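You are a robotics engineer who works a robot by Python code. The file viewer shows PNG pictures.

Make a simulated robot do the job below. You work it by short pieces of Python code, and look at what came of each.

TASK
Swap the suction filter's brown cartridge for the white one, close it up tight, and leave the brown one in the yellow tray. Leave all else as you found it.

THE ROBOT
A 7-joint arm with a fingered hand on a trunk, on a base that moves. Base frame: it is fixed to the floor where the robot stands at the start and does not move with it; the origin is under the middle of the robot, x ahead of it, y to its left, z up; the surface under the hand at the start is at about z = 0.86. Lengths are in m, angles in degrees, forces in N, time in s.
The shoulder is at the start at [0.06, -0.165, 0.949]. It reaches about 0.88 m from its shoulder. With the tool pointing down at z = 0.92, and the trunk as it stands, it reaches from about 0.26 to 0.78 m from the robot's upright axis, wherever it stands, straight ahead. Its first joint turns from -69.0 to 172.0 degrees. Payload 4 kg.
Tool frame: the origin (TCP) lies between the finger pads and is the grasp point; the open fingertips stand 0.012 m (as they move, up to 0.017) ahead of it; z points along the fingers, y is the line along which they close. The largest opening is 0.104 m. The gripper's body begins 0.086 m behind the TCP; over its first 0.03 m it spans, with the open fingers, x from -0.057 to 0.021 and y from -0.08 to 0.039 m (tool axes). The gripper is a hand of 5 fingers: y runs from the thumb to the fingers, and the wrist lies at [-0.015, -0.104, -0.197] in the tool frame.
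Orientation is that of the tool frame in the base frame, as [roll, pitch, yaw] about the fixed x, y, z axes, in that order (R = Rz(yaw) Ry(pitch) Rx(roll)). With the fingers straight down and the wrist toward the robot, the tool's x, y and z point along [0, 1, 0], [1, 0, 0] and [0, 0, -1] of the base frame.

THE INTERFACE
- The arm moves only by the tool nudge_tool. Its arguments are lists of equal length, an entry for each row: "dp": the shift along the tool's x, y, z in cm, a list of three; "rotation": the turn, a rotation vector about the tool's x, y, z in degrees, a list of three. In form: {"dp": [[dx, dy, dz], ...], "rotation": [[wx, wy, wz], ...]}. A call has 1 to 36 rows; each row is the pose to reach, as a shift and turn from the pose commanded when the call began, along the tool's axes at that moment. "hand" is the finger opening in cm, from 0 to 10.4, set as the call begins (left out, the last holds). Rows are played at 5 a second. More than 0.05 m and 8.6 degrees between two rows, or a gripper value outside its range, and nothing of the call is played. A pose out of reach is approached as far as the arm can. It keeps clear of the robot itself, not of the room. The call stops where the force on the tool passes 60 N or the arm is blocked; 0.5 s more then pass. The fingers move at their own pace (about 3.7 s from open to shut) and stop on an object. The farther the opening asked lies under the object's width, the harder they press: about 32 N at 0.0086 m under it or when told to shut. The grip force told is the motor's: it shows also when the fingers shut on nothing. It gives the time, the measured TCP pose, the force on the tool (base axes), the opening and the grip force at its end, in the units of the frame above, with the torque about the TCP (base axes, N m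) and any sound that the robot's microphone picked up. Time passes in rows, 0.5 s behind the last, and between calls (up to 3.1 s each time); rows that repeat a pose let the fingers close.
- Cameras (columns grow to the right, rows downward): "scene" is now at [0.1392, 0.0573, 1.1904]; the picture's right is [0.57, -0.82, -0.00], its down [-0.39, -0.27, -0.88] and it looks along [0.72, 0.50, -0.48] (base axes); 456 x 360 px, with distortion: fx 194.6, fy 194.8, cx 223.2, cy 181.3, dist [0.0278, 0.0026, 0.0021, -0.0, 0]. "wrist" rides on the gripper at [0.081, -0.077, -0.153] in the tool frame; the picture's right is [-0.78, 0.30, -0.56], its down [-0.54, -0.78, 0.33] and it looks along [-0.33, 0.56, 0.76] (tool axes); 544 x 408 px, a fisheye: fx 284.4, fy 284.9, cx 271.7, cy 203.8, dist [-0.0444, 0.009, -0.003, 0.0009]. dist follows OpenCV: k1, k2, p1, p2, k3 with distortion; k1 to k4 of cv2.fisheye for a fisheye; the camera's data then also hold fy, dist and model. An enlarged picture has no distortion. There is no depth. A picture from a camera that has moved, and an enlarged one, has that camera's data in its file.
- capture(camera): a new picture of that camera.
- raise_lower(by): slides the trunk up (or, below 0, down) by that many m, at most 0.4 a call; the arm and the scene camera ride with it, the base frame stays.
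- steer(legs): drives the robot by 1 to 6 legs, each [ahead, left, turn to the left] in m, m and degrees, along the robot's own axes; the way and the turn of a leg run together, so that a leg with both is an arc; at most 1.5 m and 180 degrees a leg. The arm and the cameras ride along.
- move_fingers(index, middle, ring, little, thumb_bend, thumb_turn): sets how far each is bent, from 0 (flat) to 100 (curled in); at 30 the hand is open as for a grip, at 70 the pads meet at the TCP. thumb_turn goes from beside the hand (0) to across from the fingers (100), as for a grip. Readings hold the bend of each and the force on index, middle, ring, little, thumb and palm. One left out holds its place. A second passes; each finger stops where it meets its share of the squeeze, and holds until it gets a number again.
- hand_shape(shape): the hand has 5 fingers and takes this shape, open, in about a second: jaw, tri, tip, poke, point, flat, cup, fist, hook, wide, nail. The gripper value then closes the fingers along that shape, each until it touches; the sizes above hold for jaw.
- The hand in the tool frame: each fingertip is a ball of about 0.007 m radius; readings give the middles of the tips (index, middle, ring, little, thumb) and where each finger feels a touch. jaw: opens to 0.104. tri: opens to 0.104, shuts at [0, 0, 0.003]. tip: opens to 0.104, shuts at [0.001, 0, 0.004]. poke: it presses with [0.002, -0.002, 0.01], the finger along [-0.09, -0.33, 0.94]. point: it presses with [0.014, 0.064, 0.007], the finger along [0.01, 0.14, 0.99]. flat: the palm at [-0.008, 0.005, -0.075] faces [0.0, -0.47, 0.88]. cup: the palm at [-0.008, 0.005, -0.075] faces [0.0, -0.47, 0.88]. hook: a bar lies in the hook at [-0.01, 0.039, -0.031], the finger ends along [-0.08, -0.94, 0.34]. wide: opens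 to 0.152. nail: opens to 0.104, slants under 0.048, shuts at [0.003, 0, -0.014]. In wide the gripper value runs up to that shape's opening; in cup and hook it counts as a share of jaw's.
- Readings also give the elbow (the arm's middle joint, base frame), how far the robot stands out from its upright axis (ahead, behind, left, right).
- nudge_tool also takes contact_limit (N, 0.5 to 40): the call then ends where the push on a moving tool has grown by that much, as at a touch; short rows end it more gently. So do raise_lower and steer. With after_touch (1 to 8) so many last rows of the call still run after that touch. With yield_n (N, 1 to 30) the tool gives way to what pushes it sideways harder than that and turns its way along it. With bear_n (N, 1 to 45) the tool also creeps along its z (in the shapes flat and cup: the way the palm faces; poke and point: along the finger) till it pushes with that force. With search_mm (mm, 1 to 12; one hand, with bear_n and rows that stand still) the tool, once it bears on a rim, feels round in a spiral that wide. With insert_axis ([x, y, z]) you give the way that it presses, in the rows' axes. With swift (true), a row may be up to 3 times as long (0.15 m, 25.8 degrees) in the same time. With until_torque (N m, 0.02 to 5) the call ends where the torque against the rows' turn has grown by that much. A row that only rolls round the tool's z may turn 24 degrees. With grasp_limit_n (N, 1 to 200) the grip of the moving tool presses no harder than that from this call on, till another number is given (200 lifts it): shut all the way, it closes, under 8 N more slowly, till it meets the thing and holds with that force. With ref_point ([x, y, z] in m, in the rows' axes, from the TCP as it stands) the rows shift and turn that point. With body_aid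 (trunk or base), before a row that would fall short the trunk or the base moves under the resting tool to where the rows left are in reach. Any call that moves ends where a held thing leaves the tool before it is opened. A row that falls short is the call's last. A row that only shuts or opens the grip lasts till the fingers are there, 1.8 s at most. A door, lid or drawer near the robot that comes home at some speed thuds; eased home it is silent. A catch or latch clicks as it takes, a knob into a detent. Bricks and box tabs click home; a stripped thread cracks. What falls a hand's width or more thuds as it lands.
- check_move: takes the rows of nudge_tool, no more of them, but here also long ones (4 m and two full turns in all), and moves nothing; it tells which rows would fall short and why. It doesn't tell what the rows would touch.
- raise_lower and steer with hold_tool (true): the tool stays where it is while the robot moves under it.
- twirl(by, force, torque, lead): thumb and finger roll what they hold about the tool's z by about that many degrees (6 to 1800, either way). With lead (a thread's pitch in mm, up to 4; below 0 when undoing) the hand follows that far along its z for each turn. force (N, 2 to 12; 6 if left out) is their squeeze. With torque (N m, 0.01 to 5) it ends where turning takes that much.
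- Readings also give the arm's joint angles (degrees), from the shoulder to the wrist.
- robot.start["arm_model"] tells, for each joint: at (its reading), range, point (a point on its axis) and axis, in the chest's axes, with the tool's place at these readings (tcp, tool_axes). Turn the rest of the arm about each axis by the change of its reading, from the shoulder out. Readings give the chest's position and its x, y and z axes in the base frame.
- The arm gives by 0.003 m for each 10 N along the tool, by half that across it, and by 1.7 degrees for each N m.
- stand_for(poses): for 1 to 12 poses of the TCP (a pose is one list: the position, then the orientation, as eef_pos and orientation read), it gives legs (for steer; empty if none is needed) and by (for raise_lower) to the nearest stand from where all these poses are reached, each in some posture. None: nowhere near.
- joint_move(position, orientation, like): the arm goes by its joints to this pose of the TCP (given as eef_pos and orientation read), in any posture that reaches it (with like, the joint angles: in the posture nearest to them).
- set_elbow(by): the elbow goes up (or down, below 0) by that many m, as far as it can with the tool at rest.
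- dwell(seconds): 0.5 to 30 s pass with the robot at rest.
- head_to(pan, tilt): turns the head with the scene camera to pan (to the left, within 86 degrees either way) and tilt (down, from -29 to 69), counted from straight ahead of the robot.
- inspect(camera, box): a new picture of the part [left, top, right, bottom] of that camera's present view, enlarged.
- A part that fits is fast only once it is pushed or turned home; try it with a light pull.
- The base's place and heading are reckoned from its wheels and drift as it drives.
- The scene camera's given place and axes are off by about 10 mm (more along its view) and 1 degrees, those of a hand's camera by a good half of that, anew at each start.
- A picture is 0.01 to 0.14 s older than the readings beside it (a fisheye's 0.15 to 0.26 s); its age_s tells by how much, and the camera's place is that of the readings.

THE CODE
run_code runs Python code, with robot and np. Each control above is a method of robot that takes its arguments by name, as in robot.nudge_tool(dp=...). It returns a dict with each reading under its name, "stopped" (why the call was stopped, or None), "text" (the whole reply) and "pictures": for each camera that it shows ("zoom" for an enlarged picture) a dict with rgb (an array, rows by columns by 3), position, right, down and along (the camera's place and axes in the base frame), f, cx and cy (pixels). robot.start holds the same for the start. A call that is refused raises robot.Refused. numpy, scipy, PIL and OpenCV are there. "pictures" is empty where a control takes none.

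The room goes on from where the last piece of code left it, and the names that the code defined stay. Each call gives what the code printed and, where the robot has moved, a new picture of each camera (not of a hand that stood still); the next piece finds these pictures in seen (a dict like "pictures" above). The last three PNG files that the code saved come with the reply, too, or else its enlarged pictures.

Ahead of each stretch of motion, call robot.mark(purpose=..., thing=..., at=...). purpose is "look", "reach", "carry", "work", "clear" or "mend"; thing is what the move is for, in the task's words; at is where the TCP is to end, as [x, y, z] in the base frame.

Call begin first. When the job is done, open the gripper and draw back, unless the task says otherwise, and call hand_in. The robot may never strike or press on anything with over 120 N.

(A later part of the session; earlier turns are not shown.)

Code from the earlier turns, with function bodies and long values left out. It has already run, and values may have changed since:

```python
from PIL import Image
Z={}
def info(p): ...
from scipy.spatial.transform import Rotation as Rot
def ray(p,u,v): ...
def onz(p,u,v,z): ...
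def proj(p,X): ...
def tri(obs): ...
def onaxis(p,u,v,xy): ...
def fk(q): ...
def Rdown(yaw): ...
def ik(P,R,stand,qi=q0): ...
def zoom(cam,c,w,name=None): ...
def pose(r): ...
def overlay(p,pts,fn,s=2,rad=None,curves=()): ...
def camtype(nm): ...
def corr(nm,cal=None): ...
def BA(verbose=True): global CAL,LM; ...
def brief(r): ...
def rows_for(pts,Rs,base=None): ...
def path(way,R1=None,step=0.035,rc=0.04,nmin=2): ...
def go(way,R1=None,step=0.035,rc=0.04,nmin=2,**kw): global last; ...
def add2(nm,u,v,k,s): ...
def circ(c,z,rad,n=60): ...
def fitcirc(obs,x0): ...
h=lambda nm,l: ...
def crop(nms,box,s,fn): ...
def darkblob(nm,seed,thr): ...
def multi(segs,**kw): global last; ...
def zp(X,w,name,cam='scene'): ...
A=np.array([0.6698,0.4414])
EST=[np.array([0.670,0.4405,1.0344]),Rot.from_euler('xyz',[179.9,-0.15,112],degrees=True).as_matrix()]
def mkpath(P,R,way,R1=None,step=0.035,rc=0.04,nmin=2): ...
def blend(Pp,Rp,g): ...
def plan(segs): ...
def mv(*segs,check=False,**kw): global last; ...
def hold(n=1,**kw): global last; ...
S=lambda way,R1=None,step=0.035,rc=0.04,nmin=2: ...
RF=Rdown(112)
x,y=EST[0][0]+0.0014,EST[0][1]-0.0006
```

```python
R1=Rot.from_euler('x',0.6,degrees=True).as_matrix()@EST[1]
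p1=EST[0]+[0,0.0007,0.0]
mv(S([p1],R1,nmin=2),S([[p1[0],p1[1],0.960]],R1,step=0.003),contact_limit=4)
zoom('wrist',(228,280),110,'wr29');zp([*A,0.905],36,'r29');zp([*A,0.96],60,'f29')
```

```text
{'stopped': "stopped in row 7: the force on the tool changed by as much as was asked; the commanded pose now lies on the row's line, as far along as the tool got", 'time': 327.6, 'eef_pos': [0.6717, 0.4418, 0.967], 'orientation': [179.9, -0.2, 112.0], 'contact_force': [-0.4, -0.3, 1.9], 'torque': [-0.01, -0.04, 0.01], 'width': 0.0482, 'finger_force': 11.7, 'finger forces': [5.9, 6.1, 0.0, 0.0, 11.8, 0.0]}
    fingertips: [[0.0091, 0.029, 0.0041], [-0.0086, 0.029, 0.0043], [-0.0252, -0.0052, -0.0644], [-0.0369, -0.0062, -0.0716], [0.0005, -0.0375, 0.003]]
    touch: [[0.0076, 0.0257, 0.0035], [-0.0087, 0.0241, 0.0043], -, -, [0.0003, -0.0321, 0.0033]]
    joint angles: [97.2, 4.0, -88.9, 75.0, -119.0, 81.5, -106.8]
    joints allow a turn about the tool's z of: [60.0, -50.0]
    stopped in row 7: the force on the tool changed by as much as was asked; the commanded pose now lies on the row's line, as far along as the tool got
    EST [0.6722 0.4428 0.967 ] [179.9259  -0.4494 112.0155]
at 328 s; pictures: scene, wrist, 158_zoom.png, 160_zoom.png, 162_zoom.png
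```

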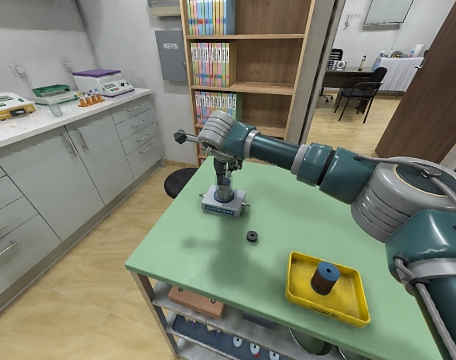

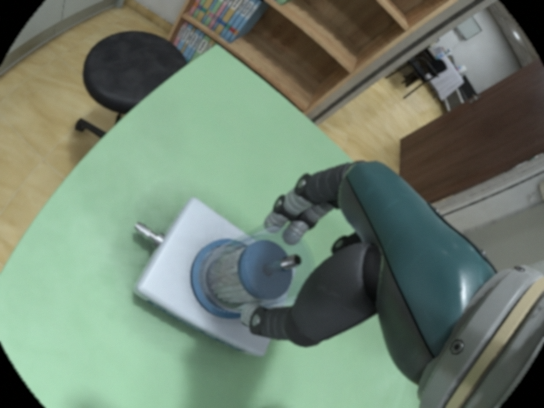

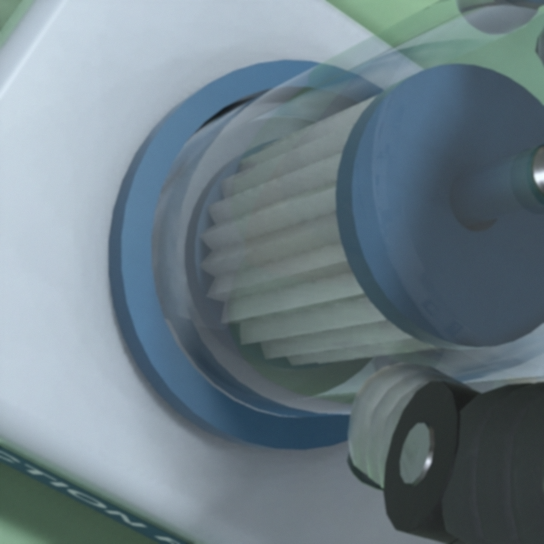

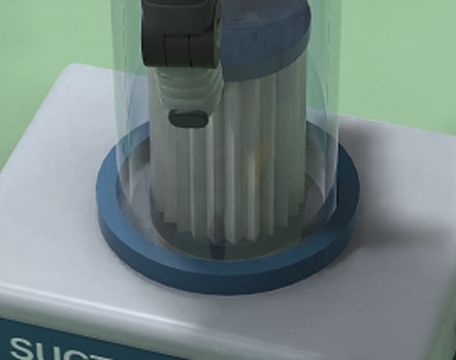

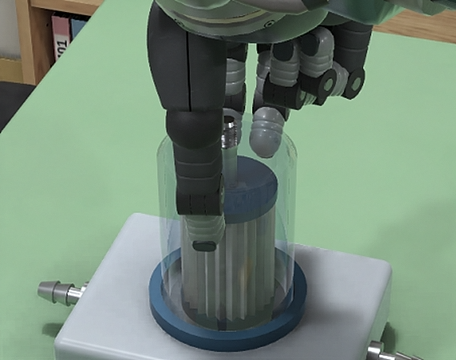

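```python
robot.mark(purpose="clear", thing="suction filter's clear bowl", at=[*A,1.03])
hold(1,hand=7.4)
KP=np.array([0.5996,0.2920,0.8725]);RK=Rdown(115)
robot.mark(purpose="reach", thing="suction filter's knob", at=KP.tolist())
mv(S([[EST[0][0],EST[0][1],1.05],[KP[0],KP[1],1.02],[KP[0],KP[1],0.915]],RK,step=0.03,rc=0.045))
last=robot.hand_shape(shape="tip");brief(last);blend(EST[0],EST[1],0.3)
zp([*A,0.96],60,'f30');zoom('wrist',(245,265),180,'wk30')
Image.fromarray(np.hstack([Z['f9']['rgb'],Z['f30']['rgb']])).save('b.png');Image.fromarray(Z['wk30']['rgb']).save('c.png')
```

```text
{'stopped': None, 'time': 329.1, 'eef_pos': [0.671, 0.4426, 0.9672], 'orientation': [180.0, -0.2, 111.9], 'contact_force': [-0.2, 0.9, -1.1], 'torque': [-0.01, 0.0, 0.02], 'width': 0.0755, 'finger_force': 0.1, 'finger forces': [0.0, 0.1, 0.0, 0.0, 0.0, 0.0]}
    mean force: [0.24, -0.04, 0.69]
    fingertips: [[0.0087, 0.0436, 0.0046], [-0.0091, 0.0438, 0.0034], [-0.025, -0.0077, -0.0581], [-0.0365, -0.0094, -0.0637], [0.0005, -0.0448, 0.0035]]
    joint angles: [97.2, 4.0, -88.9, 75.0, -119.0, 81.5, -106.8]
    joints allow a turn about the tool's z of: [60.0, -50.0]
    EST [0.6718 0.4427 0.9671] [179.9482  -0.3746 111.9808]
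{'stopped': None, 'time': 332.4, 'eef_pos': [0.5985, 0.2915, 0.9152], 'orientation': [-179.9, -0.3, 115.1], 'contact_force': [-0.6, 0.1, -0.5], 'torque': [-0.01, 0.05, -0.03], 'width': 0.0755, 'finger_force': 0.1, 'finger forces': [0.1, 0.1, 0.0, 0.0, 0.0, 0.1]}
    fingertips: [[0.0087, 0.0436, 0.0046], [-0.0091, 0.0438, 0.0034], [-0.025, -0.0066, -0.056], [-0.0369, -0.0085, -0.062], [0.0005, -0.0448, 0.0035]]
    joint angles: [93.6, 28.3, -91.7, 116.8, -124.3, 86.2, -92.5]
    joints allow a turn about the tool's z of: [300.0, -60.0]
    EST [0.5991 0.2917 0.9151] [-179.9499   -0.15    115.0501]
{'stopped': None, 'time': 333.3, 'eef_pos': [0.5983, 0.2915, 0.9154], 'orientation': [-179.9, -0.3, 115.1], 'contact_force': [0.1, 0.0, 0.1], 'torque': [0.02, 0.03, 0.04], 'width': 0.0934, 'finger_force': 0.1, 'finger forces': [0.0, 0.0, 0.0, 0.0, 0.0, 0.0]}
    fingertips: [[-0.0002, 0.0591, 0.0017], [-0.0089, -0.0027, -0.0448], [-0.025, -0.0066, -0.056], [-0.0369, -0.0085, -0.062], [0.0001, -0.0591, 0.0018]]
    joint angles: [93.6, 28.3, -91.6, 116.8, -124.2, 86.2, -92.5]
    EST [0.5988 0.2917 0.9152] [-179.9349   -0.195   115.0651]
at 334 s; pictures: scene, wrist, b.png, c.png
```

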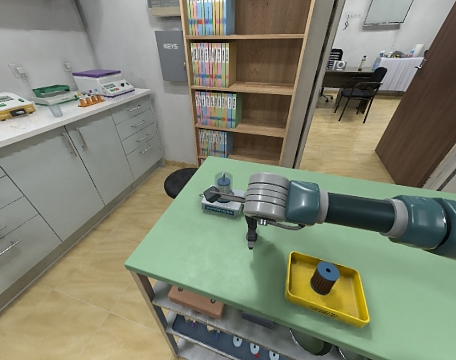

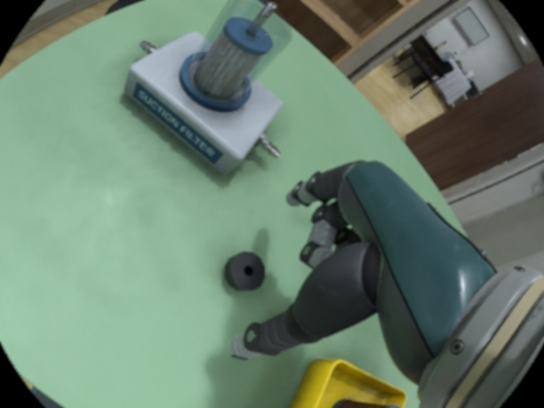

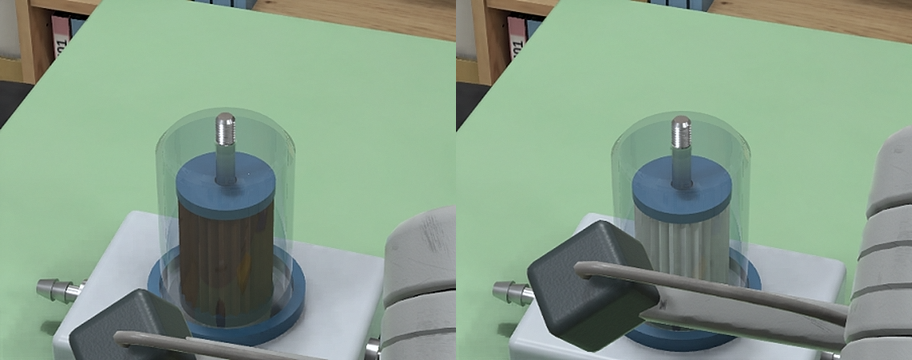

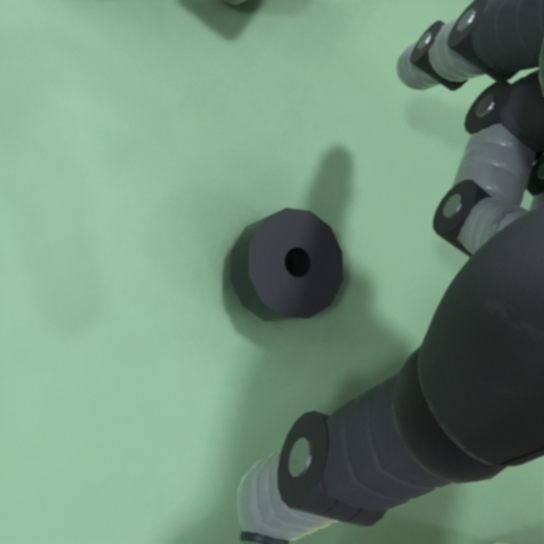

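```python
P,R=pose(last)
Xk=onz(corr('wk30'),297.5,262,0.8765);print(Xk,onz(corr('k11'),230.5,154.5,0.8765),onz(corr('wk11'),369,248,0.8765))
tg=np.r_[EST[0][:2]+(Xk-P)[:2],0.8735];print(tg)
assert np.linalg.norm(tg-KP)<0.004
mv(S([tg],RK,step=0.007),hand=4.4)
zoom('wrist',(255,265),140,'wk31')
Image.fromarray(np.hstack([Z['wk11']['rgb'],Z['wk31']['rgb']])).save('c.png')
```

```text
[0.602  0.2921 0.8765] [0.601  0.2916 0.8765] [0.602  0.2905 0.8765]
[0.6025 0.2922 0.8735]
{'stopped': None, 'time': 337.7, 'eef_pos': [0.6038, 0.2928, 0.8728], 'orientation': [-179.9, 0.1, 115.0], 'contact_force': [-0.2, 0.8, 0.8], 'torque': [-0.01, -0.02, 0.0], 'width': 0.0437, 'finger_force': 0.1, 'finger forces': [0.1, 0.0, 0.0, 0.1, 0.0, 0.0]}
    fingertips: [[0.0005, 0.0298, 0.0039], [-0.0087, -0.0023, -0.0469], [-0.0247, -0.0071, -0.0545], [-0.0361, -0.0087, -0.0625], [-0.0004, -0.0296, 0.0038]]
    joint angles: [89.7, 27.9, -95.1, 115.7, -129.8, 83.7, -91.2]
    joints allow a turn about the tool's z of: [290.0, -60.0]
    EST [0.6029 0.2924 0.8733] [-179.97    0.03  115.  ]
at 338 s; pictures: scene, wrist, c.png
```

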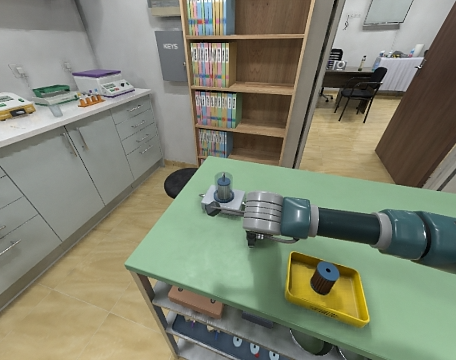

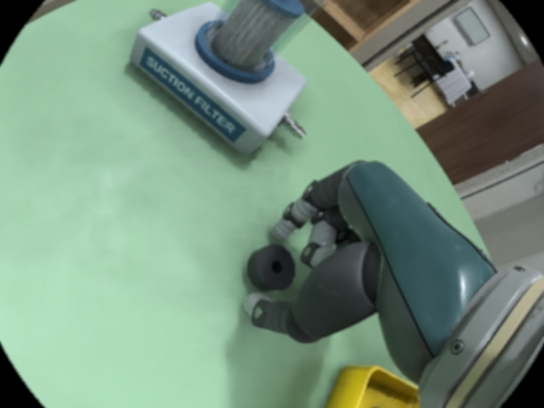

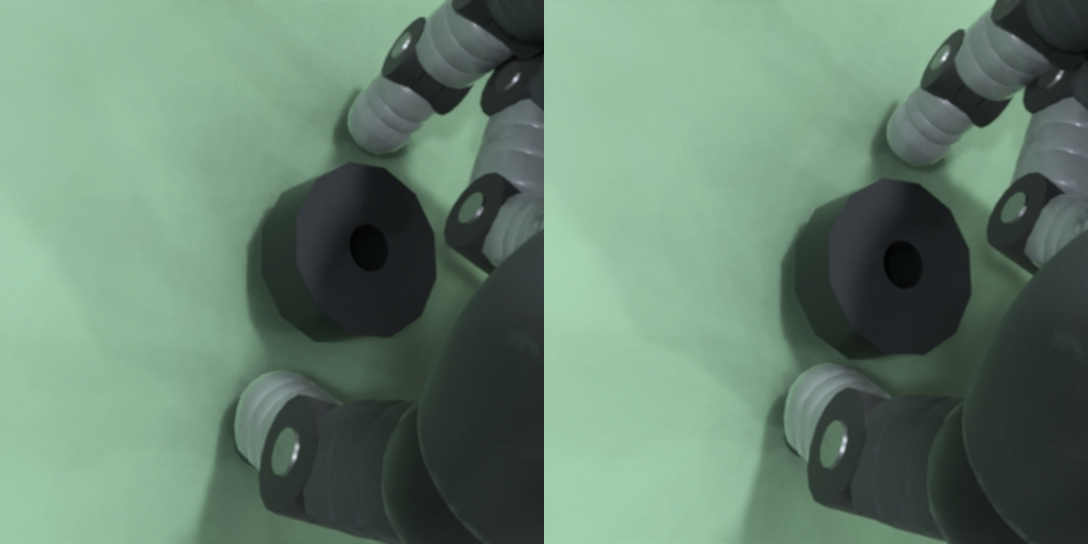

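```python
P,R=pose(last)
d=R.T@(onz(corr('wk31'),903-544,264.5,0.8765)-P);print(d)
assert abs(d[0])<0.002
hold(4,hand=0,grasp_limit_n=12)
zoom('wrist',(255,265),140,'wk32')
assert 0.02<last['width']<0.033
robot.mark(purpose="carry", thing="suction filter's knob", at=[*A,1.002])
mv(S([[EST[0][0],EST[0][1],1.035],[0.6708,0.4420,1.04],[0.6708,0.4420,1.014]],RK,step=0.03,rc=0.07))
zp([*A,0.99],44,'f33');zoom('wrist',(255,265),140,'wf33')
crop(['f33'],(0,0,456,360),2,'b.png');Image.fromarray(np.hstack([Z['wf8']['rgb'],Z['wf33']['rgb']])).save('c.png')
```

```text
[ 0.001  -0.0027 -0.0037]
{'stopped': None, 'time': 339.5, 'eef_pos': [0.6037, 0.2924, 0.8724], 'orientation': [-179.9, 0.1, 115.0], 'contact_force': [-0.1, -0.8, 0.3], 'torque': [0.02, -0.01, -0.01], 'width': 0.0262, 'finger_force': 12.1, 'finger forces': [10.9, 0.1, 0.0, 0.0, 10.9, 0.1]}
    mean force: [-0.07, 0.1, 0.06]
    fingertips: [[0.0001, 0.0204, 0.0044], [-0.0088, -0.0028, -0.0556], [-0.0248, -0.0074, -0.0634], [-0.0358, -0.0066, -0.0694], [-0.0003, -0.021, 0.0033]]
    touch: [[-0.0007, 0.0154, 0.0039], -, -, -, [-0.0009, -0.0165, 0.0031]]
    joint angles: [89.7, 28.0, -95.1, 115.8, -129.8, 83.6, -91.1]
    joints allow a turn about the tool's z of: [290.0, -60.0]
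    EST [0.6031 0.2924 0.873 ] [-179.949    0.051  115.   ]
{'stopped': None, 'time': 342.7, 'eef_pos': [0.6706, 0.4429, 1.0146], 'orientation': [179.8, 0.1, 115.0], 'contact_force': [0.1, -0.6, -0.3], 'torque': [0.02, 0.0, 0.01], 'width': 0.0261, 'finger_force': 12.1, 'finger forces': [10.9, 0.0, 0.0, 0.1, 10.9, 0.0]}
    fingertips: [[0.0001, 0.0204, 0.0044], [-0.0098, -0.0017, -0.0593], [-0.025, -0.0047, -0.0653], [-0.037, -0.0055, -0.0706], [-0.0003, -0.021, 0.0033]]
    touch: [[-0.0005, 0.0145, 0.004], -, -, -, [-0.001, -0.0161, 0.0032]]
    joint angles: [101.6, 4.0, -86.8, 73.2, -114.5, 82.5, -112.4]
    joints allow a turn about the tool's z of: [60.0, -40.0]
    EST [0.6707 0.4425 1.0143] [179.9    0.05 115.  ]
at 343 s; pictures: scene, wrist, b.png, c.png
```

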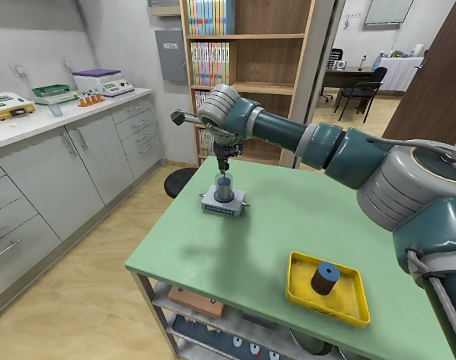

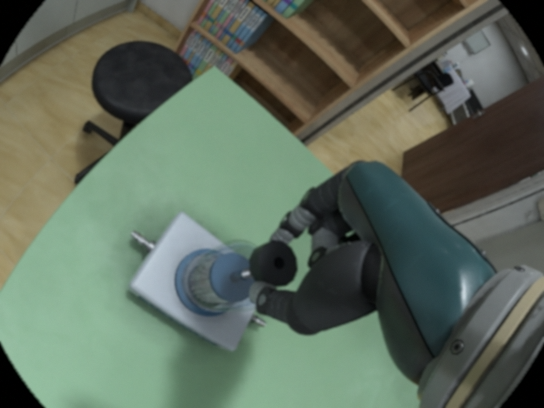

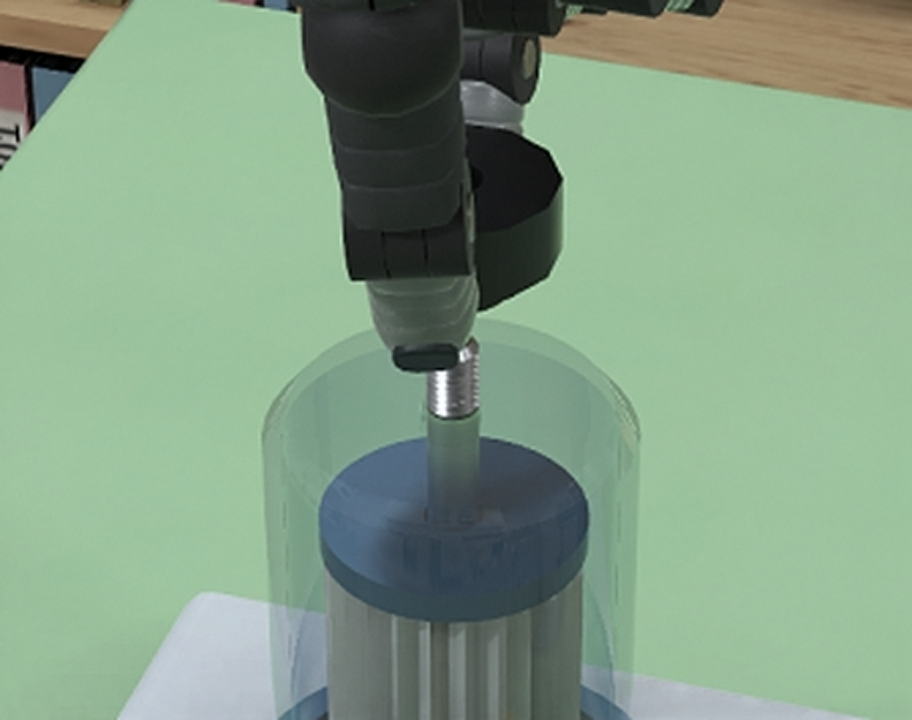

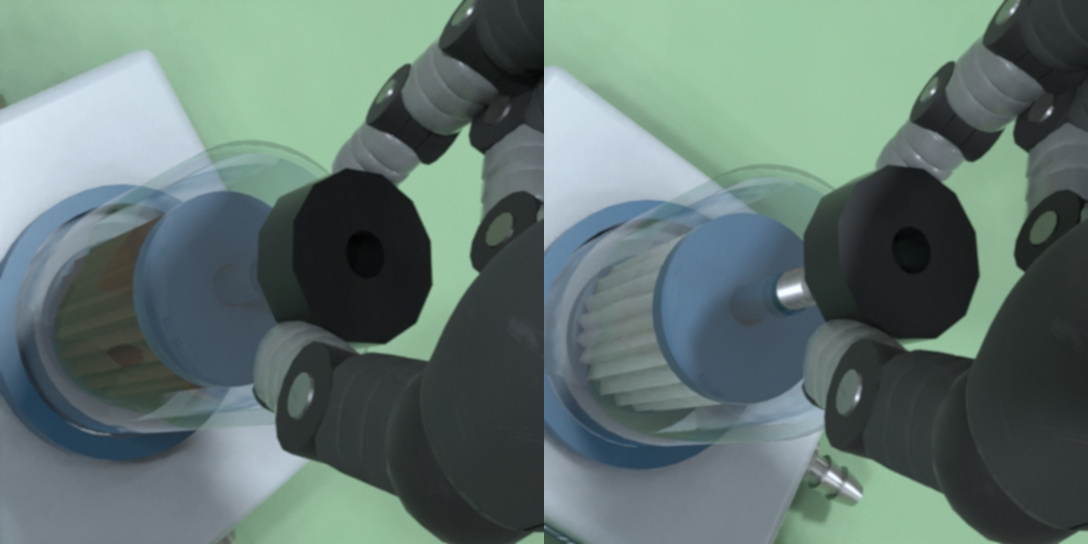

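```python
kh,e1=tri([(corr('wf33'),367,250),(corr('f33'),226.5,88.5)])
sb,e2=tri([(corr('wf33'),247,291.5),(corr('f33'),227,201.5)])
print(kh,e1,sb,e2,kh-sb)
overlay(corr('wf33'),[kh],'a.png',curves=[circ(kh,kh[2],0.016),circ(kh,kh[2]-0.013,0.016),circ(kh,sb[2],0.004,24),circ(kh,sb[2]-0.019,0.0205)])
overlay(corr('f33'),[kh],'b.png',curves=[circ(kh,kh[2],0.016),circ(kh,kh[2]-0.013,0.016),circ(kh,sb[2],0.004,24),circ(kh,sb[2]-0.019,0.0205)])
```

```text
[0.6716 0.4423 1.021 ] [array([-2.8,  0.6]), array([ 1.1, -1.1])] [0.6693 0.4416 0.9812] [array([ 2.4, -0.6]), array([-1.5,  1.2])] [0.0022 0.0007 0.0397]
at 343 s; pictures: a.png, b.png
```

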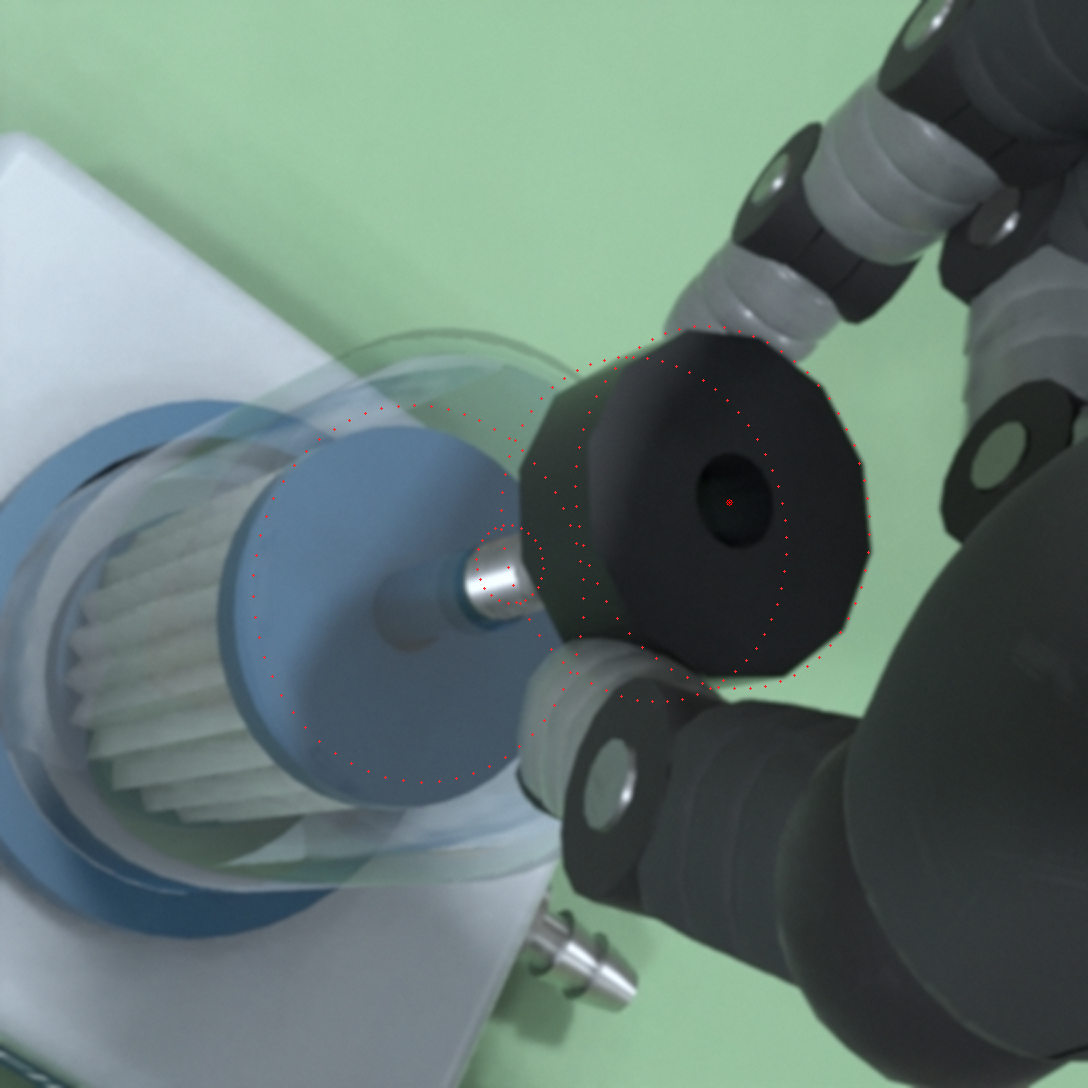

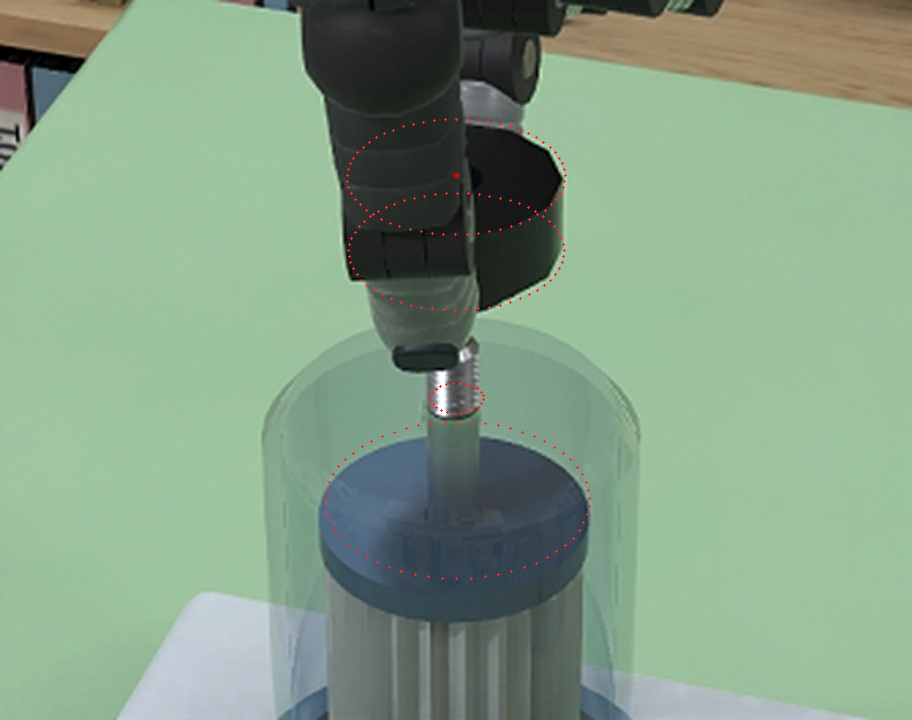

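```python
x,y=EST[0][0]-0.0021,EST[0][1]-0.0011
mv(S([[x,y,1.0115],[x,y,0.995]],RK,step=0.0025,rc=0.002),contact_limit=2.5)
zp([*A,0.99],44,'f34');zoom('wrist',(255,265),140,'wf34')
crop(['f34'],(0,0,456,360),2,'b.png');Image.fromarray(np.hstack([Z['wf5']['rgb'],Z['wf34']['rgb']])).save('c.png')
```

```text
{'stopped': "stopped in row 8: the force on the tool changed by as much as was asked; the commanded pose now lies on the row's line, as far along as the tool got", 'time': 344.7, 'eef_pos': [0.6701, 0.4408, 1.0052], 'orientation': [179.8, 0.1, 115.0], 'contact_force': [0.5, 0.4, -0.3], 'torque': [0.02, 0.03, 0.01], 'width': 0.026, 'finger_force': 11.7, 'finger forces': [11.4, 0.0, 0.0, 0.0, 11.0, 0.1]}
    fingertips: [[0.0001, 0.0204, 0.0044], [-0.0098, -0.0017, -0.0593], [-0.025, -0.0047, -0.0653], [-0.037, -0.0055, -0.0706], [-0.0003, -0.021, 0.0033]]
    touch: [[0.0002, 0.0152, 0.0032], -, -, -, [-0.0008, -0.0163, 0.0033]]
    joint angles: [100.8, 4.5, -87.4, 74.7, -115.2, 82.1, -111.2]
    joints allow a turn about the tool's z of: [60.0, -50.0]
    stopped in row 8: the force on the tool changed by as much as was asked; the commanded pose now lies on the row's line, as far along as the tool got
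    EST [0.6691 0.4412 1.0052] [179.94   0.03 115.  ]
at 345 s; pictures: scene, wrist, b.png, c.png
```

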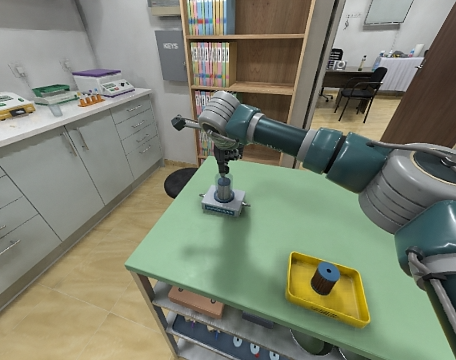

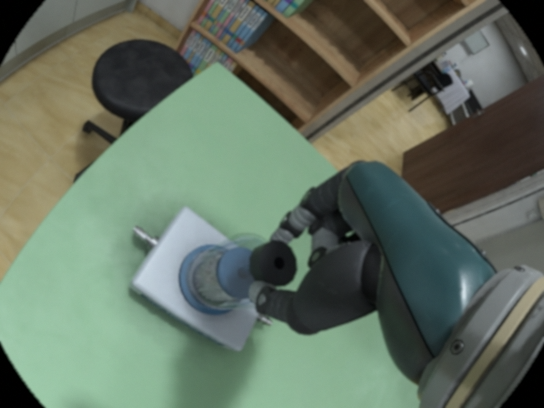

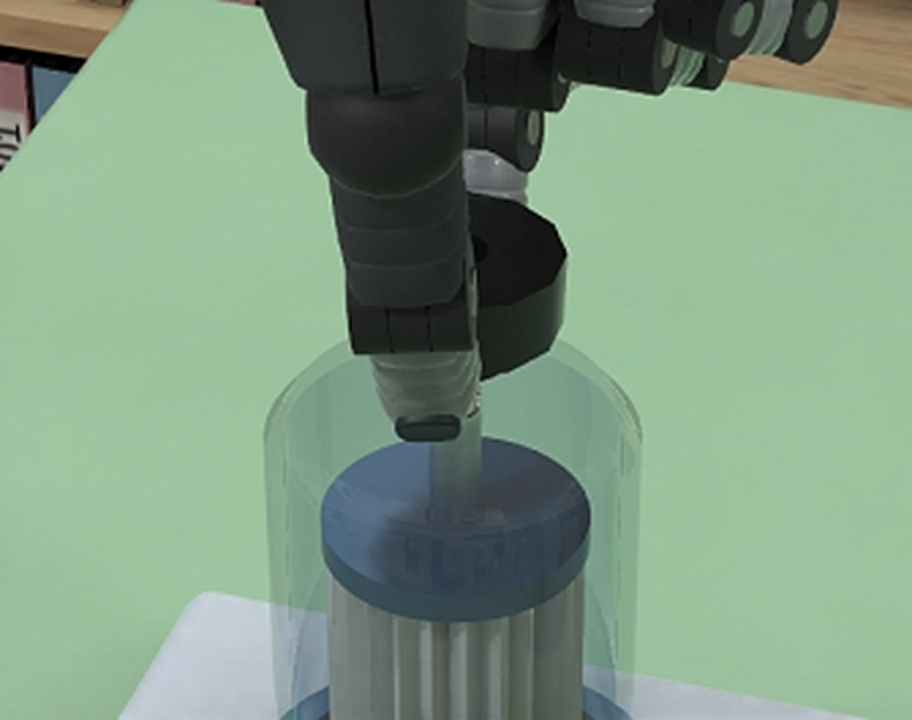

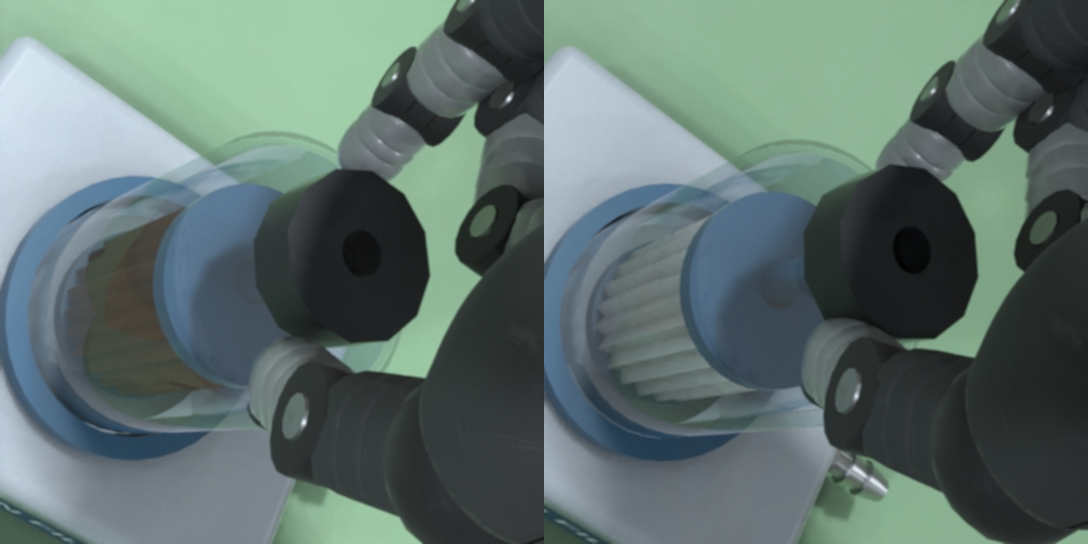

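```python
kh,e1=tri([(corr('wf34'),367,250),(corr('f34'),229,124.5)]);print(kh,e1,onaxis(corr('f34'),229,124.5,A))
ct=fitcirc([('wf34',u,v) for u,v in [(691-544,285),(775-544,193),(780-544,388),(712-544,222),(716-544,356)]]+h('f34',[(321,515),(590,515),(456,596),(360,459),(552,459),(360,571),(552,571)]),[*A,.9625,.0205]);print(ct)
print(kh-ct[0][:3])
overlay(corr('wf34'),[kh],'a.png',curves=[circ(kh,kh[2],0.0155),circ(kh,kh[2]-0.012,0.0155),circ(kh,0.9625,0.0205),circ(kh,0.9036,0.035)])
overlay(corr('f34'),[kh],'b.png',curves=[circ(kh,kh[2],0.0155),circ(kh,kh[2]-0.012,0.0155),circ(kh,0.9625,0.0205)])
```

```text
[0.669  0.4397 1.0108] [array([-2.5,  0.6]), array([ 1.4, -1.2])] [0.6702 0.4409 1.0093]
(array([0.6685, 0.4401, 0.9621, 0.0206]), array([-0.6,  0.1,  0.1, -0.3, -0.5,  0.5, -0.1,  0.4,  0.4, -0.1,  0.3,
        0.1]))
[ 0.0005 -0.0004  0.0486]
at 345 s; pictures: a.png, b.png
```

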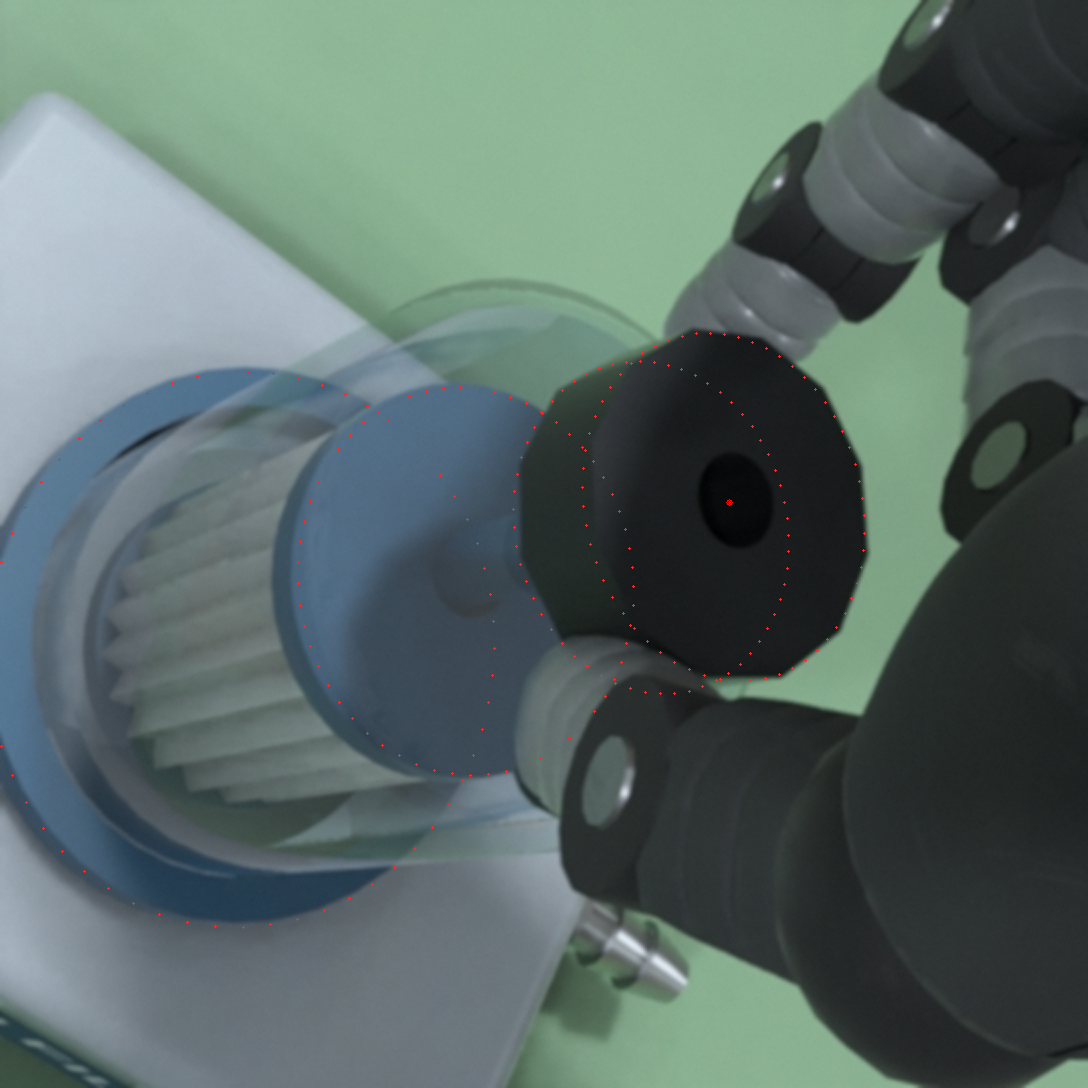

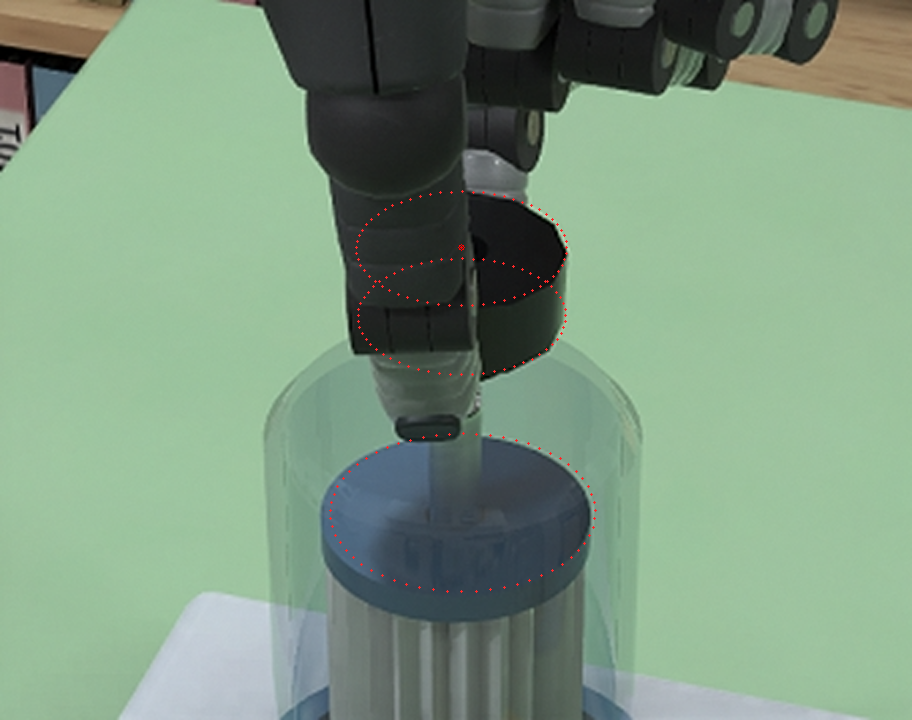

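```python
p1=EST[0]+[-0.0004,0.0005,0]
mv(S([p1,[p1[0],p1[1],0.997]],RK,step=0.0015,rc=0.0003),contact_limit=4)
zp([*A,0.99],44,'f35');zoom('wrist',(255,265),140,'wf35')
crop(['f35'],(0,0,456,360),2,'b.png');Image.fromarray(np.hstack([Z['wf34']['rgb'],Z['wf35']['rgb']])).save('c.png')
```

```text
{'stopped': None, 'time': 346.7, 'eef_pos': [0.6686, 0.4408, 0.999], 'orientation': [179.7, 0.1, 115.0], 'contact_force': [0.7, 1.4, 2.4], 'torque': [0.02, 0.0, -0.01], 'width': 0.026, 'finger_force': 11.8, 'finger forces': [12.0, 0.1, 0.1, 0.0, 10.9, 0.1]}
    fingertips: [[0.0001, 0.0204, 0.0044], [-0.0098, -0.0017, -0.0593], [-0.025, -0.0047, -0.0653], [-0.037, -0.0055, -0.0706], [0.0002, -0.0206, 0.0031]]
    touch: [[-0.0004, 0.0159, 0.0039], -, -, -, [-0.0004, -0.015, 0.0024]]
    joint angles: [100.3, 4.5, -87.8, 74.9, -115.7, 81.6, -110.7]
    joints allow a turn about the tool's z of: [60.0, -50.0]
    EST [0.6686 0.4414 0.9976] [179.91     0.03   115.0001]
at 347 s; pictures: scene, wrist, b.png, c.png
```

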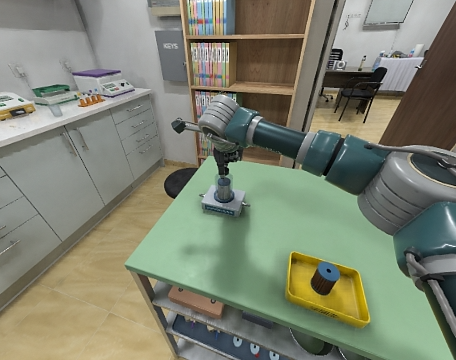

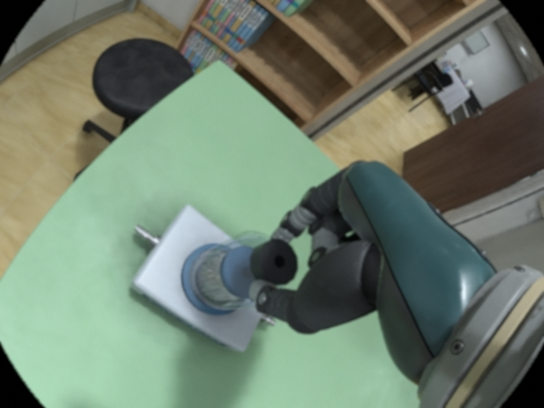

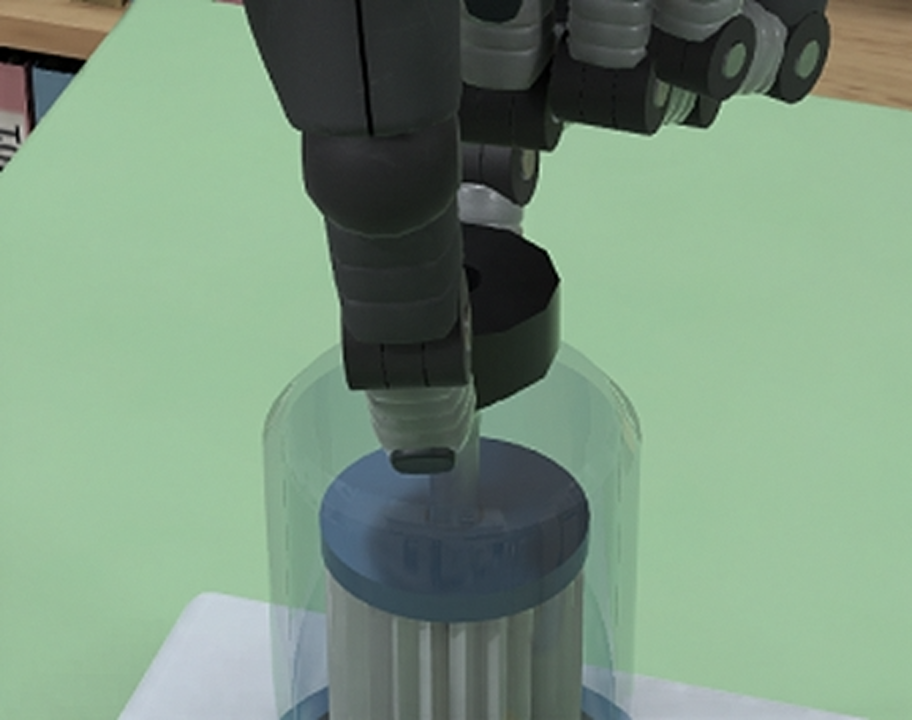

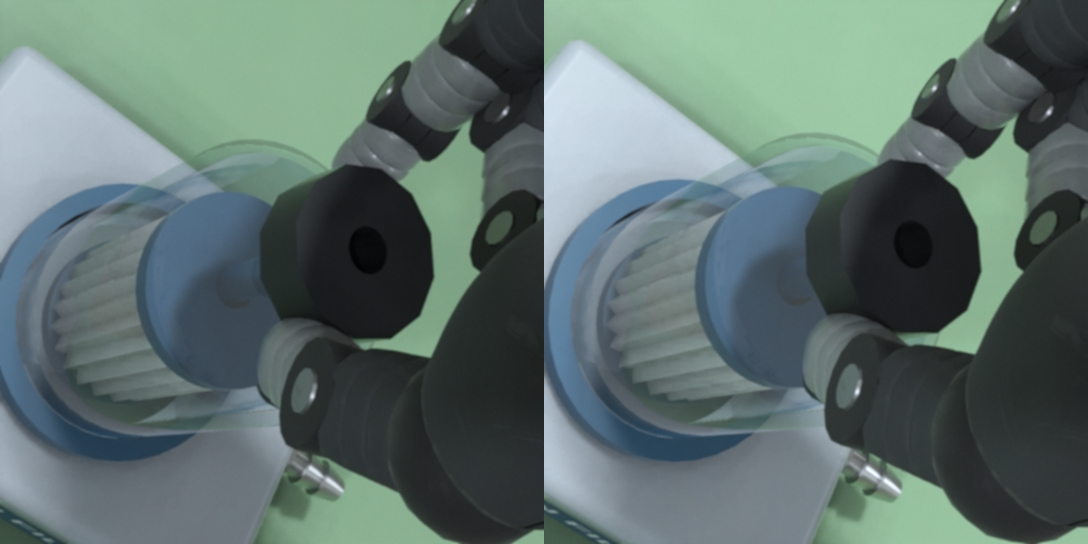

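```python
print(onaxis(corr('f35'),226,139.5,A))
robot.mark(purpose="work", thing="suction filter's knob", at=[*A,0.995])
last=robot.twirl(by=360,force=8,lead=1.25);brief(last)
zoom('scene',(224,184),60,'f36');zoom('wrist',(255,265),140,'wf36')
crop(['f4','f7','f36'],(150,30,310,200),3,'a.png');Image.fromarray(Z['wf36']['rgb']).save('b.png')
```

```text
[0.6697 0.4416 1.004 ]
{'stopped': None, 'time': 365.3, 'eef_pos': [0.668, 0.4399, 0.9949], 'orientation': [179.8, 0.1, 115.0], 'contact_force': [0.2, 0.7, -0.4], 'torque': [0.01, 0.0, -0.04], 'width': 0.0309, 'finger_force': 0.0, 'finger forces': [0.1, 0.0, 0.1, 0.0, 0.0, 0.1]}
    fingertips: [[0.0055, 0.0235, 0.004], [-0.0095, -0.0029, -0.0508], [-0.0251, -0.0052, -0.0588], [-0.037, -0.0067, -0.0647], [-0.0073, -0.023, 0.0027]]
    joint angles: [100.1, 4.6, -88.0, 75.2, -115.8, 81.6, -110.5]
    fingers rolled: 361.0
    strokes: 9
at 365 s; pictures: scene, wrist, a.png, b.png
```

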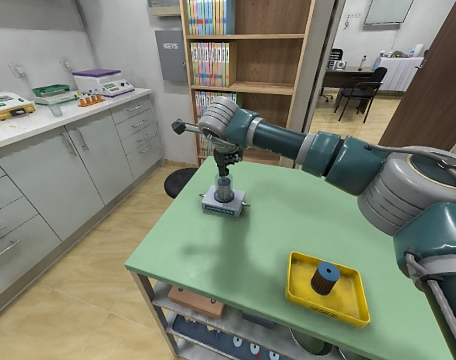

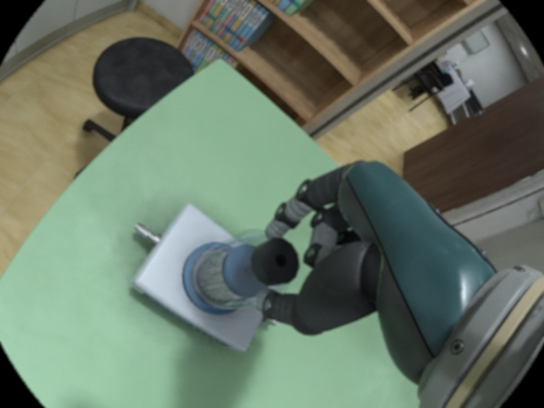

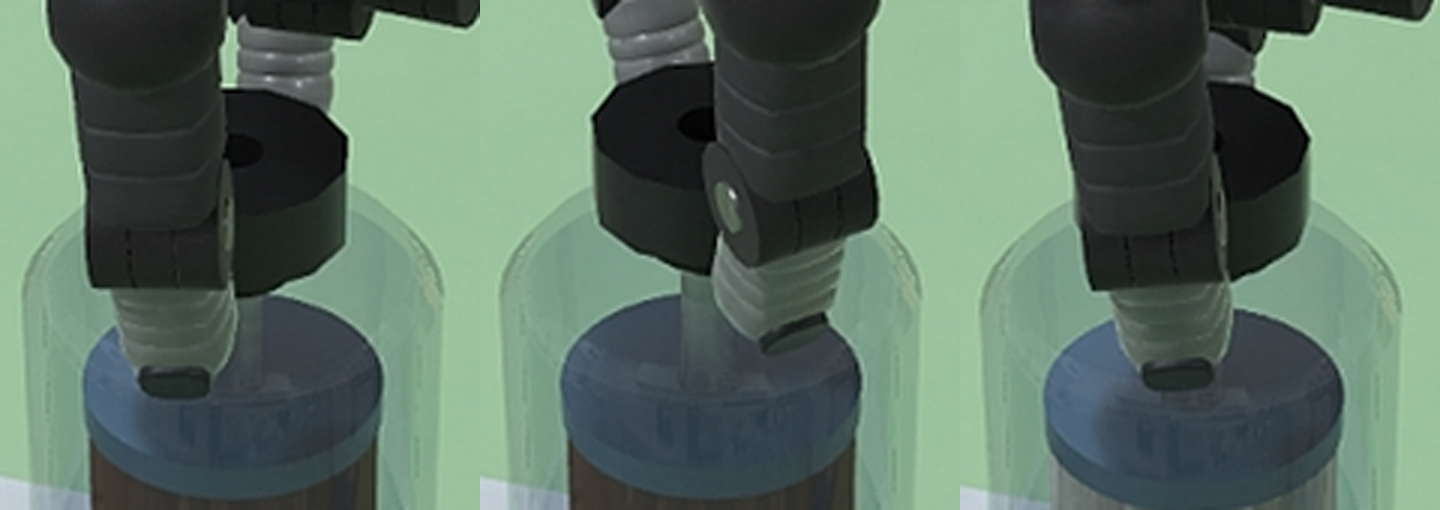

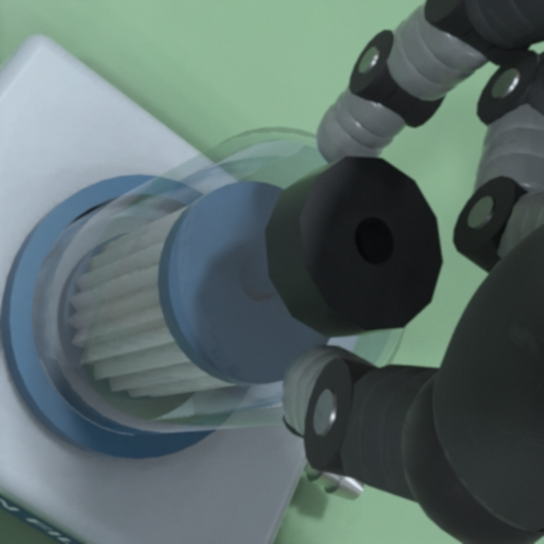

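```python
EST[0]=np.array([0.6683,0.4405,0.9955]);EST[1]=pose(last)[1]
mv(S([[0.6697,0.4413,0.9995]],RK,nmin=1))
last=robot.twirl(by=900,force=8,lead=1.25);brief(last)
zoom('scene',(224,184),60,'f37');zoom('wrist',(255,265),140,'wf37')
crop(['f4','f36','f37'],(150,30,310,200),3,'a.png');Image.fromarray(Z['wf37']['rgb']).save('b.png')
```

```text
{'stopped': None, 'time': 365.9, 'eef_pos': [0.6702, 0.443, 1.0003], 'orientation': [179.8, 0.0, 114.9], 'contact_force': [0.2, -0.6, 0.4], 'torque': [0.01, -0.01, 0.01], 'width': 0.0339, 'finger_force': 0.1, 'finger forces': [0.0, 0.1, 0.0, 0.0, 0.0, 0.0]}
    fingertips: [[-0.0005, 0.0248, 0.0036], [-0.0092, -0.0041, -0.0474], [-0.025, -0.0072, -0.0544], [-0.0356, -0.0075, -0.0627], [0.0, -0.0251, 0.0037]]
    joint angles: [100.5, 4.3, -87.8, 74.5, -115.5, 81.7, -111.0]
    joints allow a turn about the tool's z of: [60.0, -50.0]
    EST [0.6698 0.4418 0.9997] [179.94   0.   114.97]
{'stopped': None, 'time': 445.6, 'eef_pos': [0.6709, 0.4441, 0.996], 'orientation': [-179.4, 0.1, 122.2], 'contact_force': [-0.4, -1.5, -0.1], 'torque': [0.02, 0.02, 0.01], 'width': 0.0378, 'finger_force': 0.0, 'finger forces': [0.1, 0.0, 0.0, 0.0, 0.0, 0.0]}
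    mean force: [-0.82, 1.25, -0.32]
    fingertips: [[-0.0001, 0.0255, 0.004], [-0.0094, -0.0036, -0.0481], [-0.0252, -0.0073, -0.0571], [-0.0371, -0.0082, -0.0627], [0.0002, -0.0278, 0.0034]]
    joint angles: [101.0, 5.8, -89.2, 74.5, -111.8, 76.3, -118.2]
    fingers rolled: 900.0
    strokes: 23
at 446 s; pictures: scene, wrist, a.png, b.png
```

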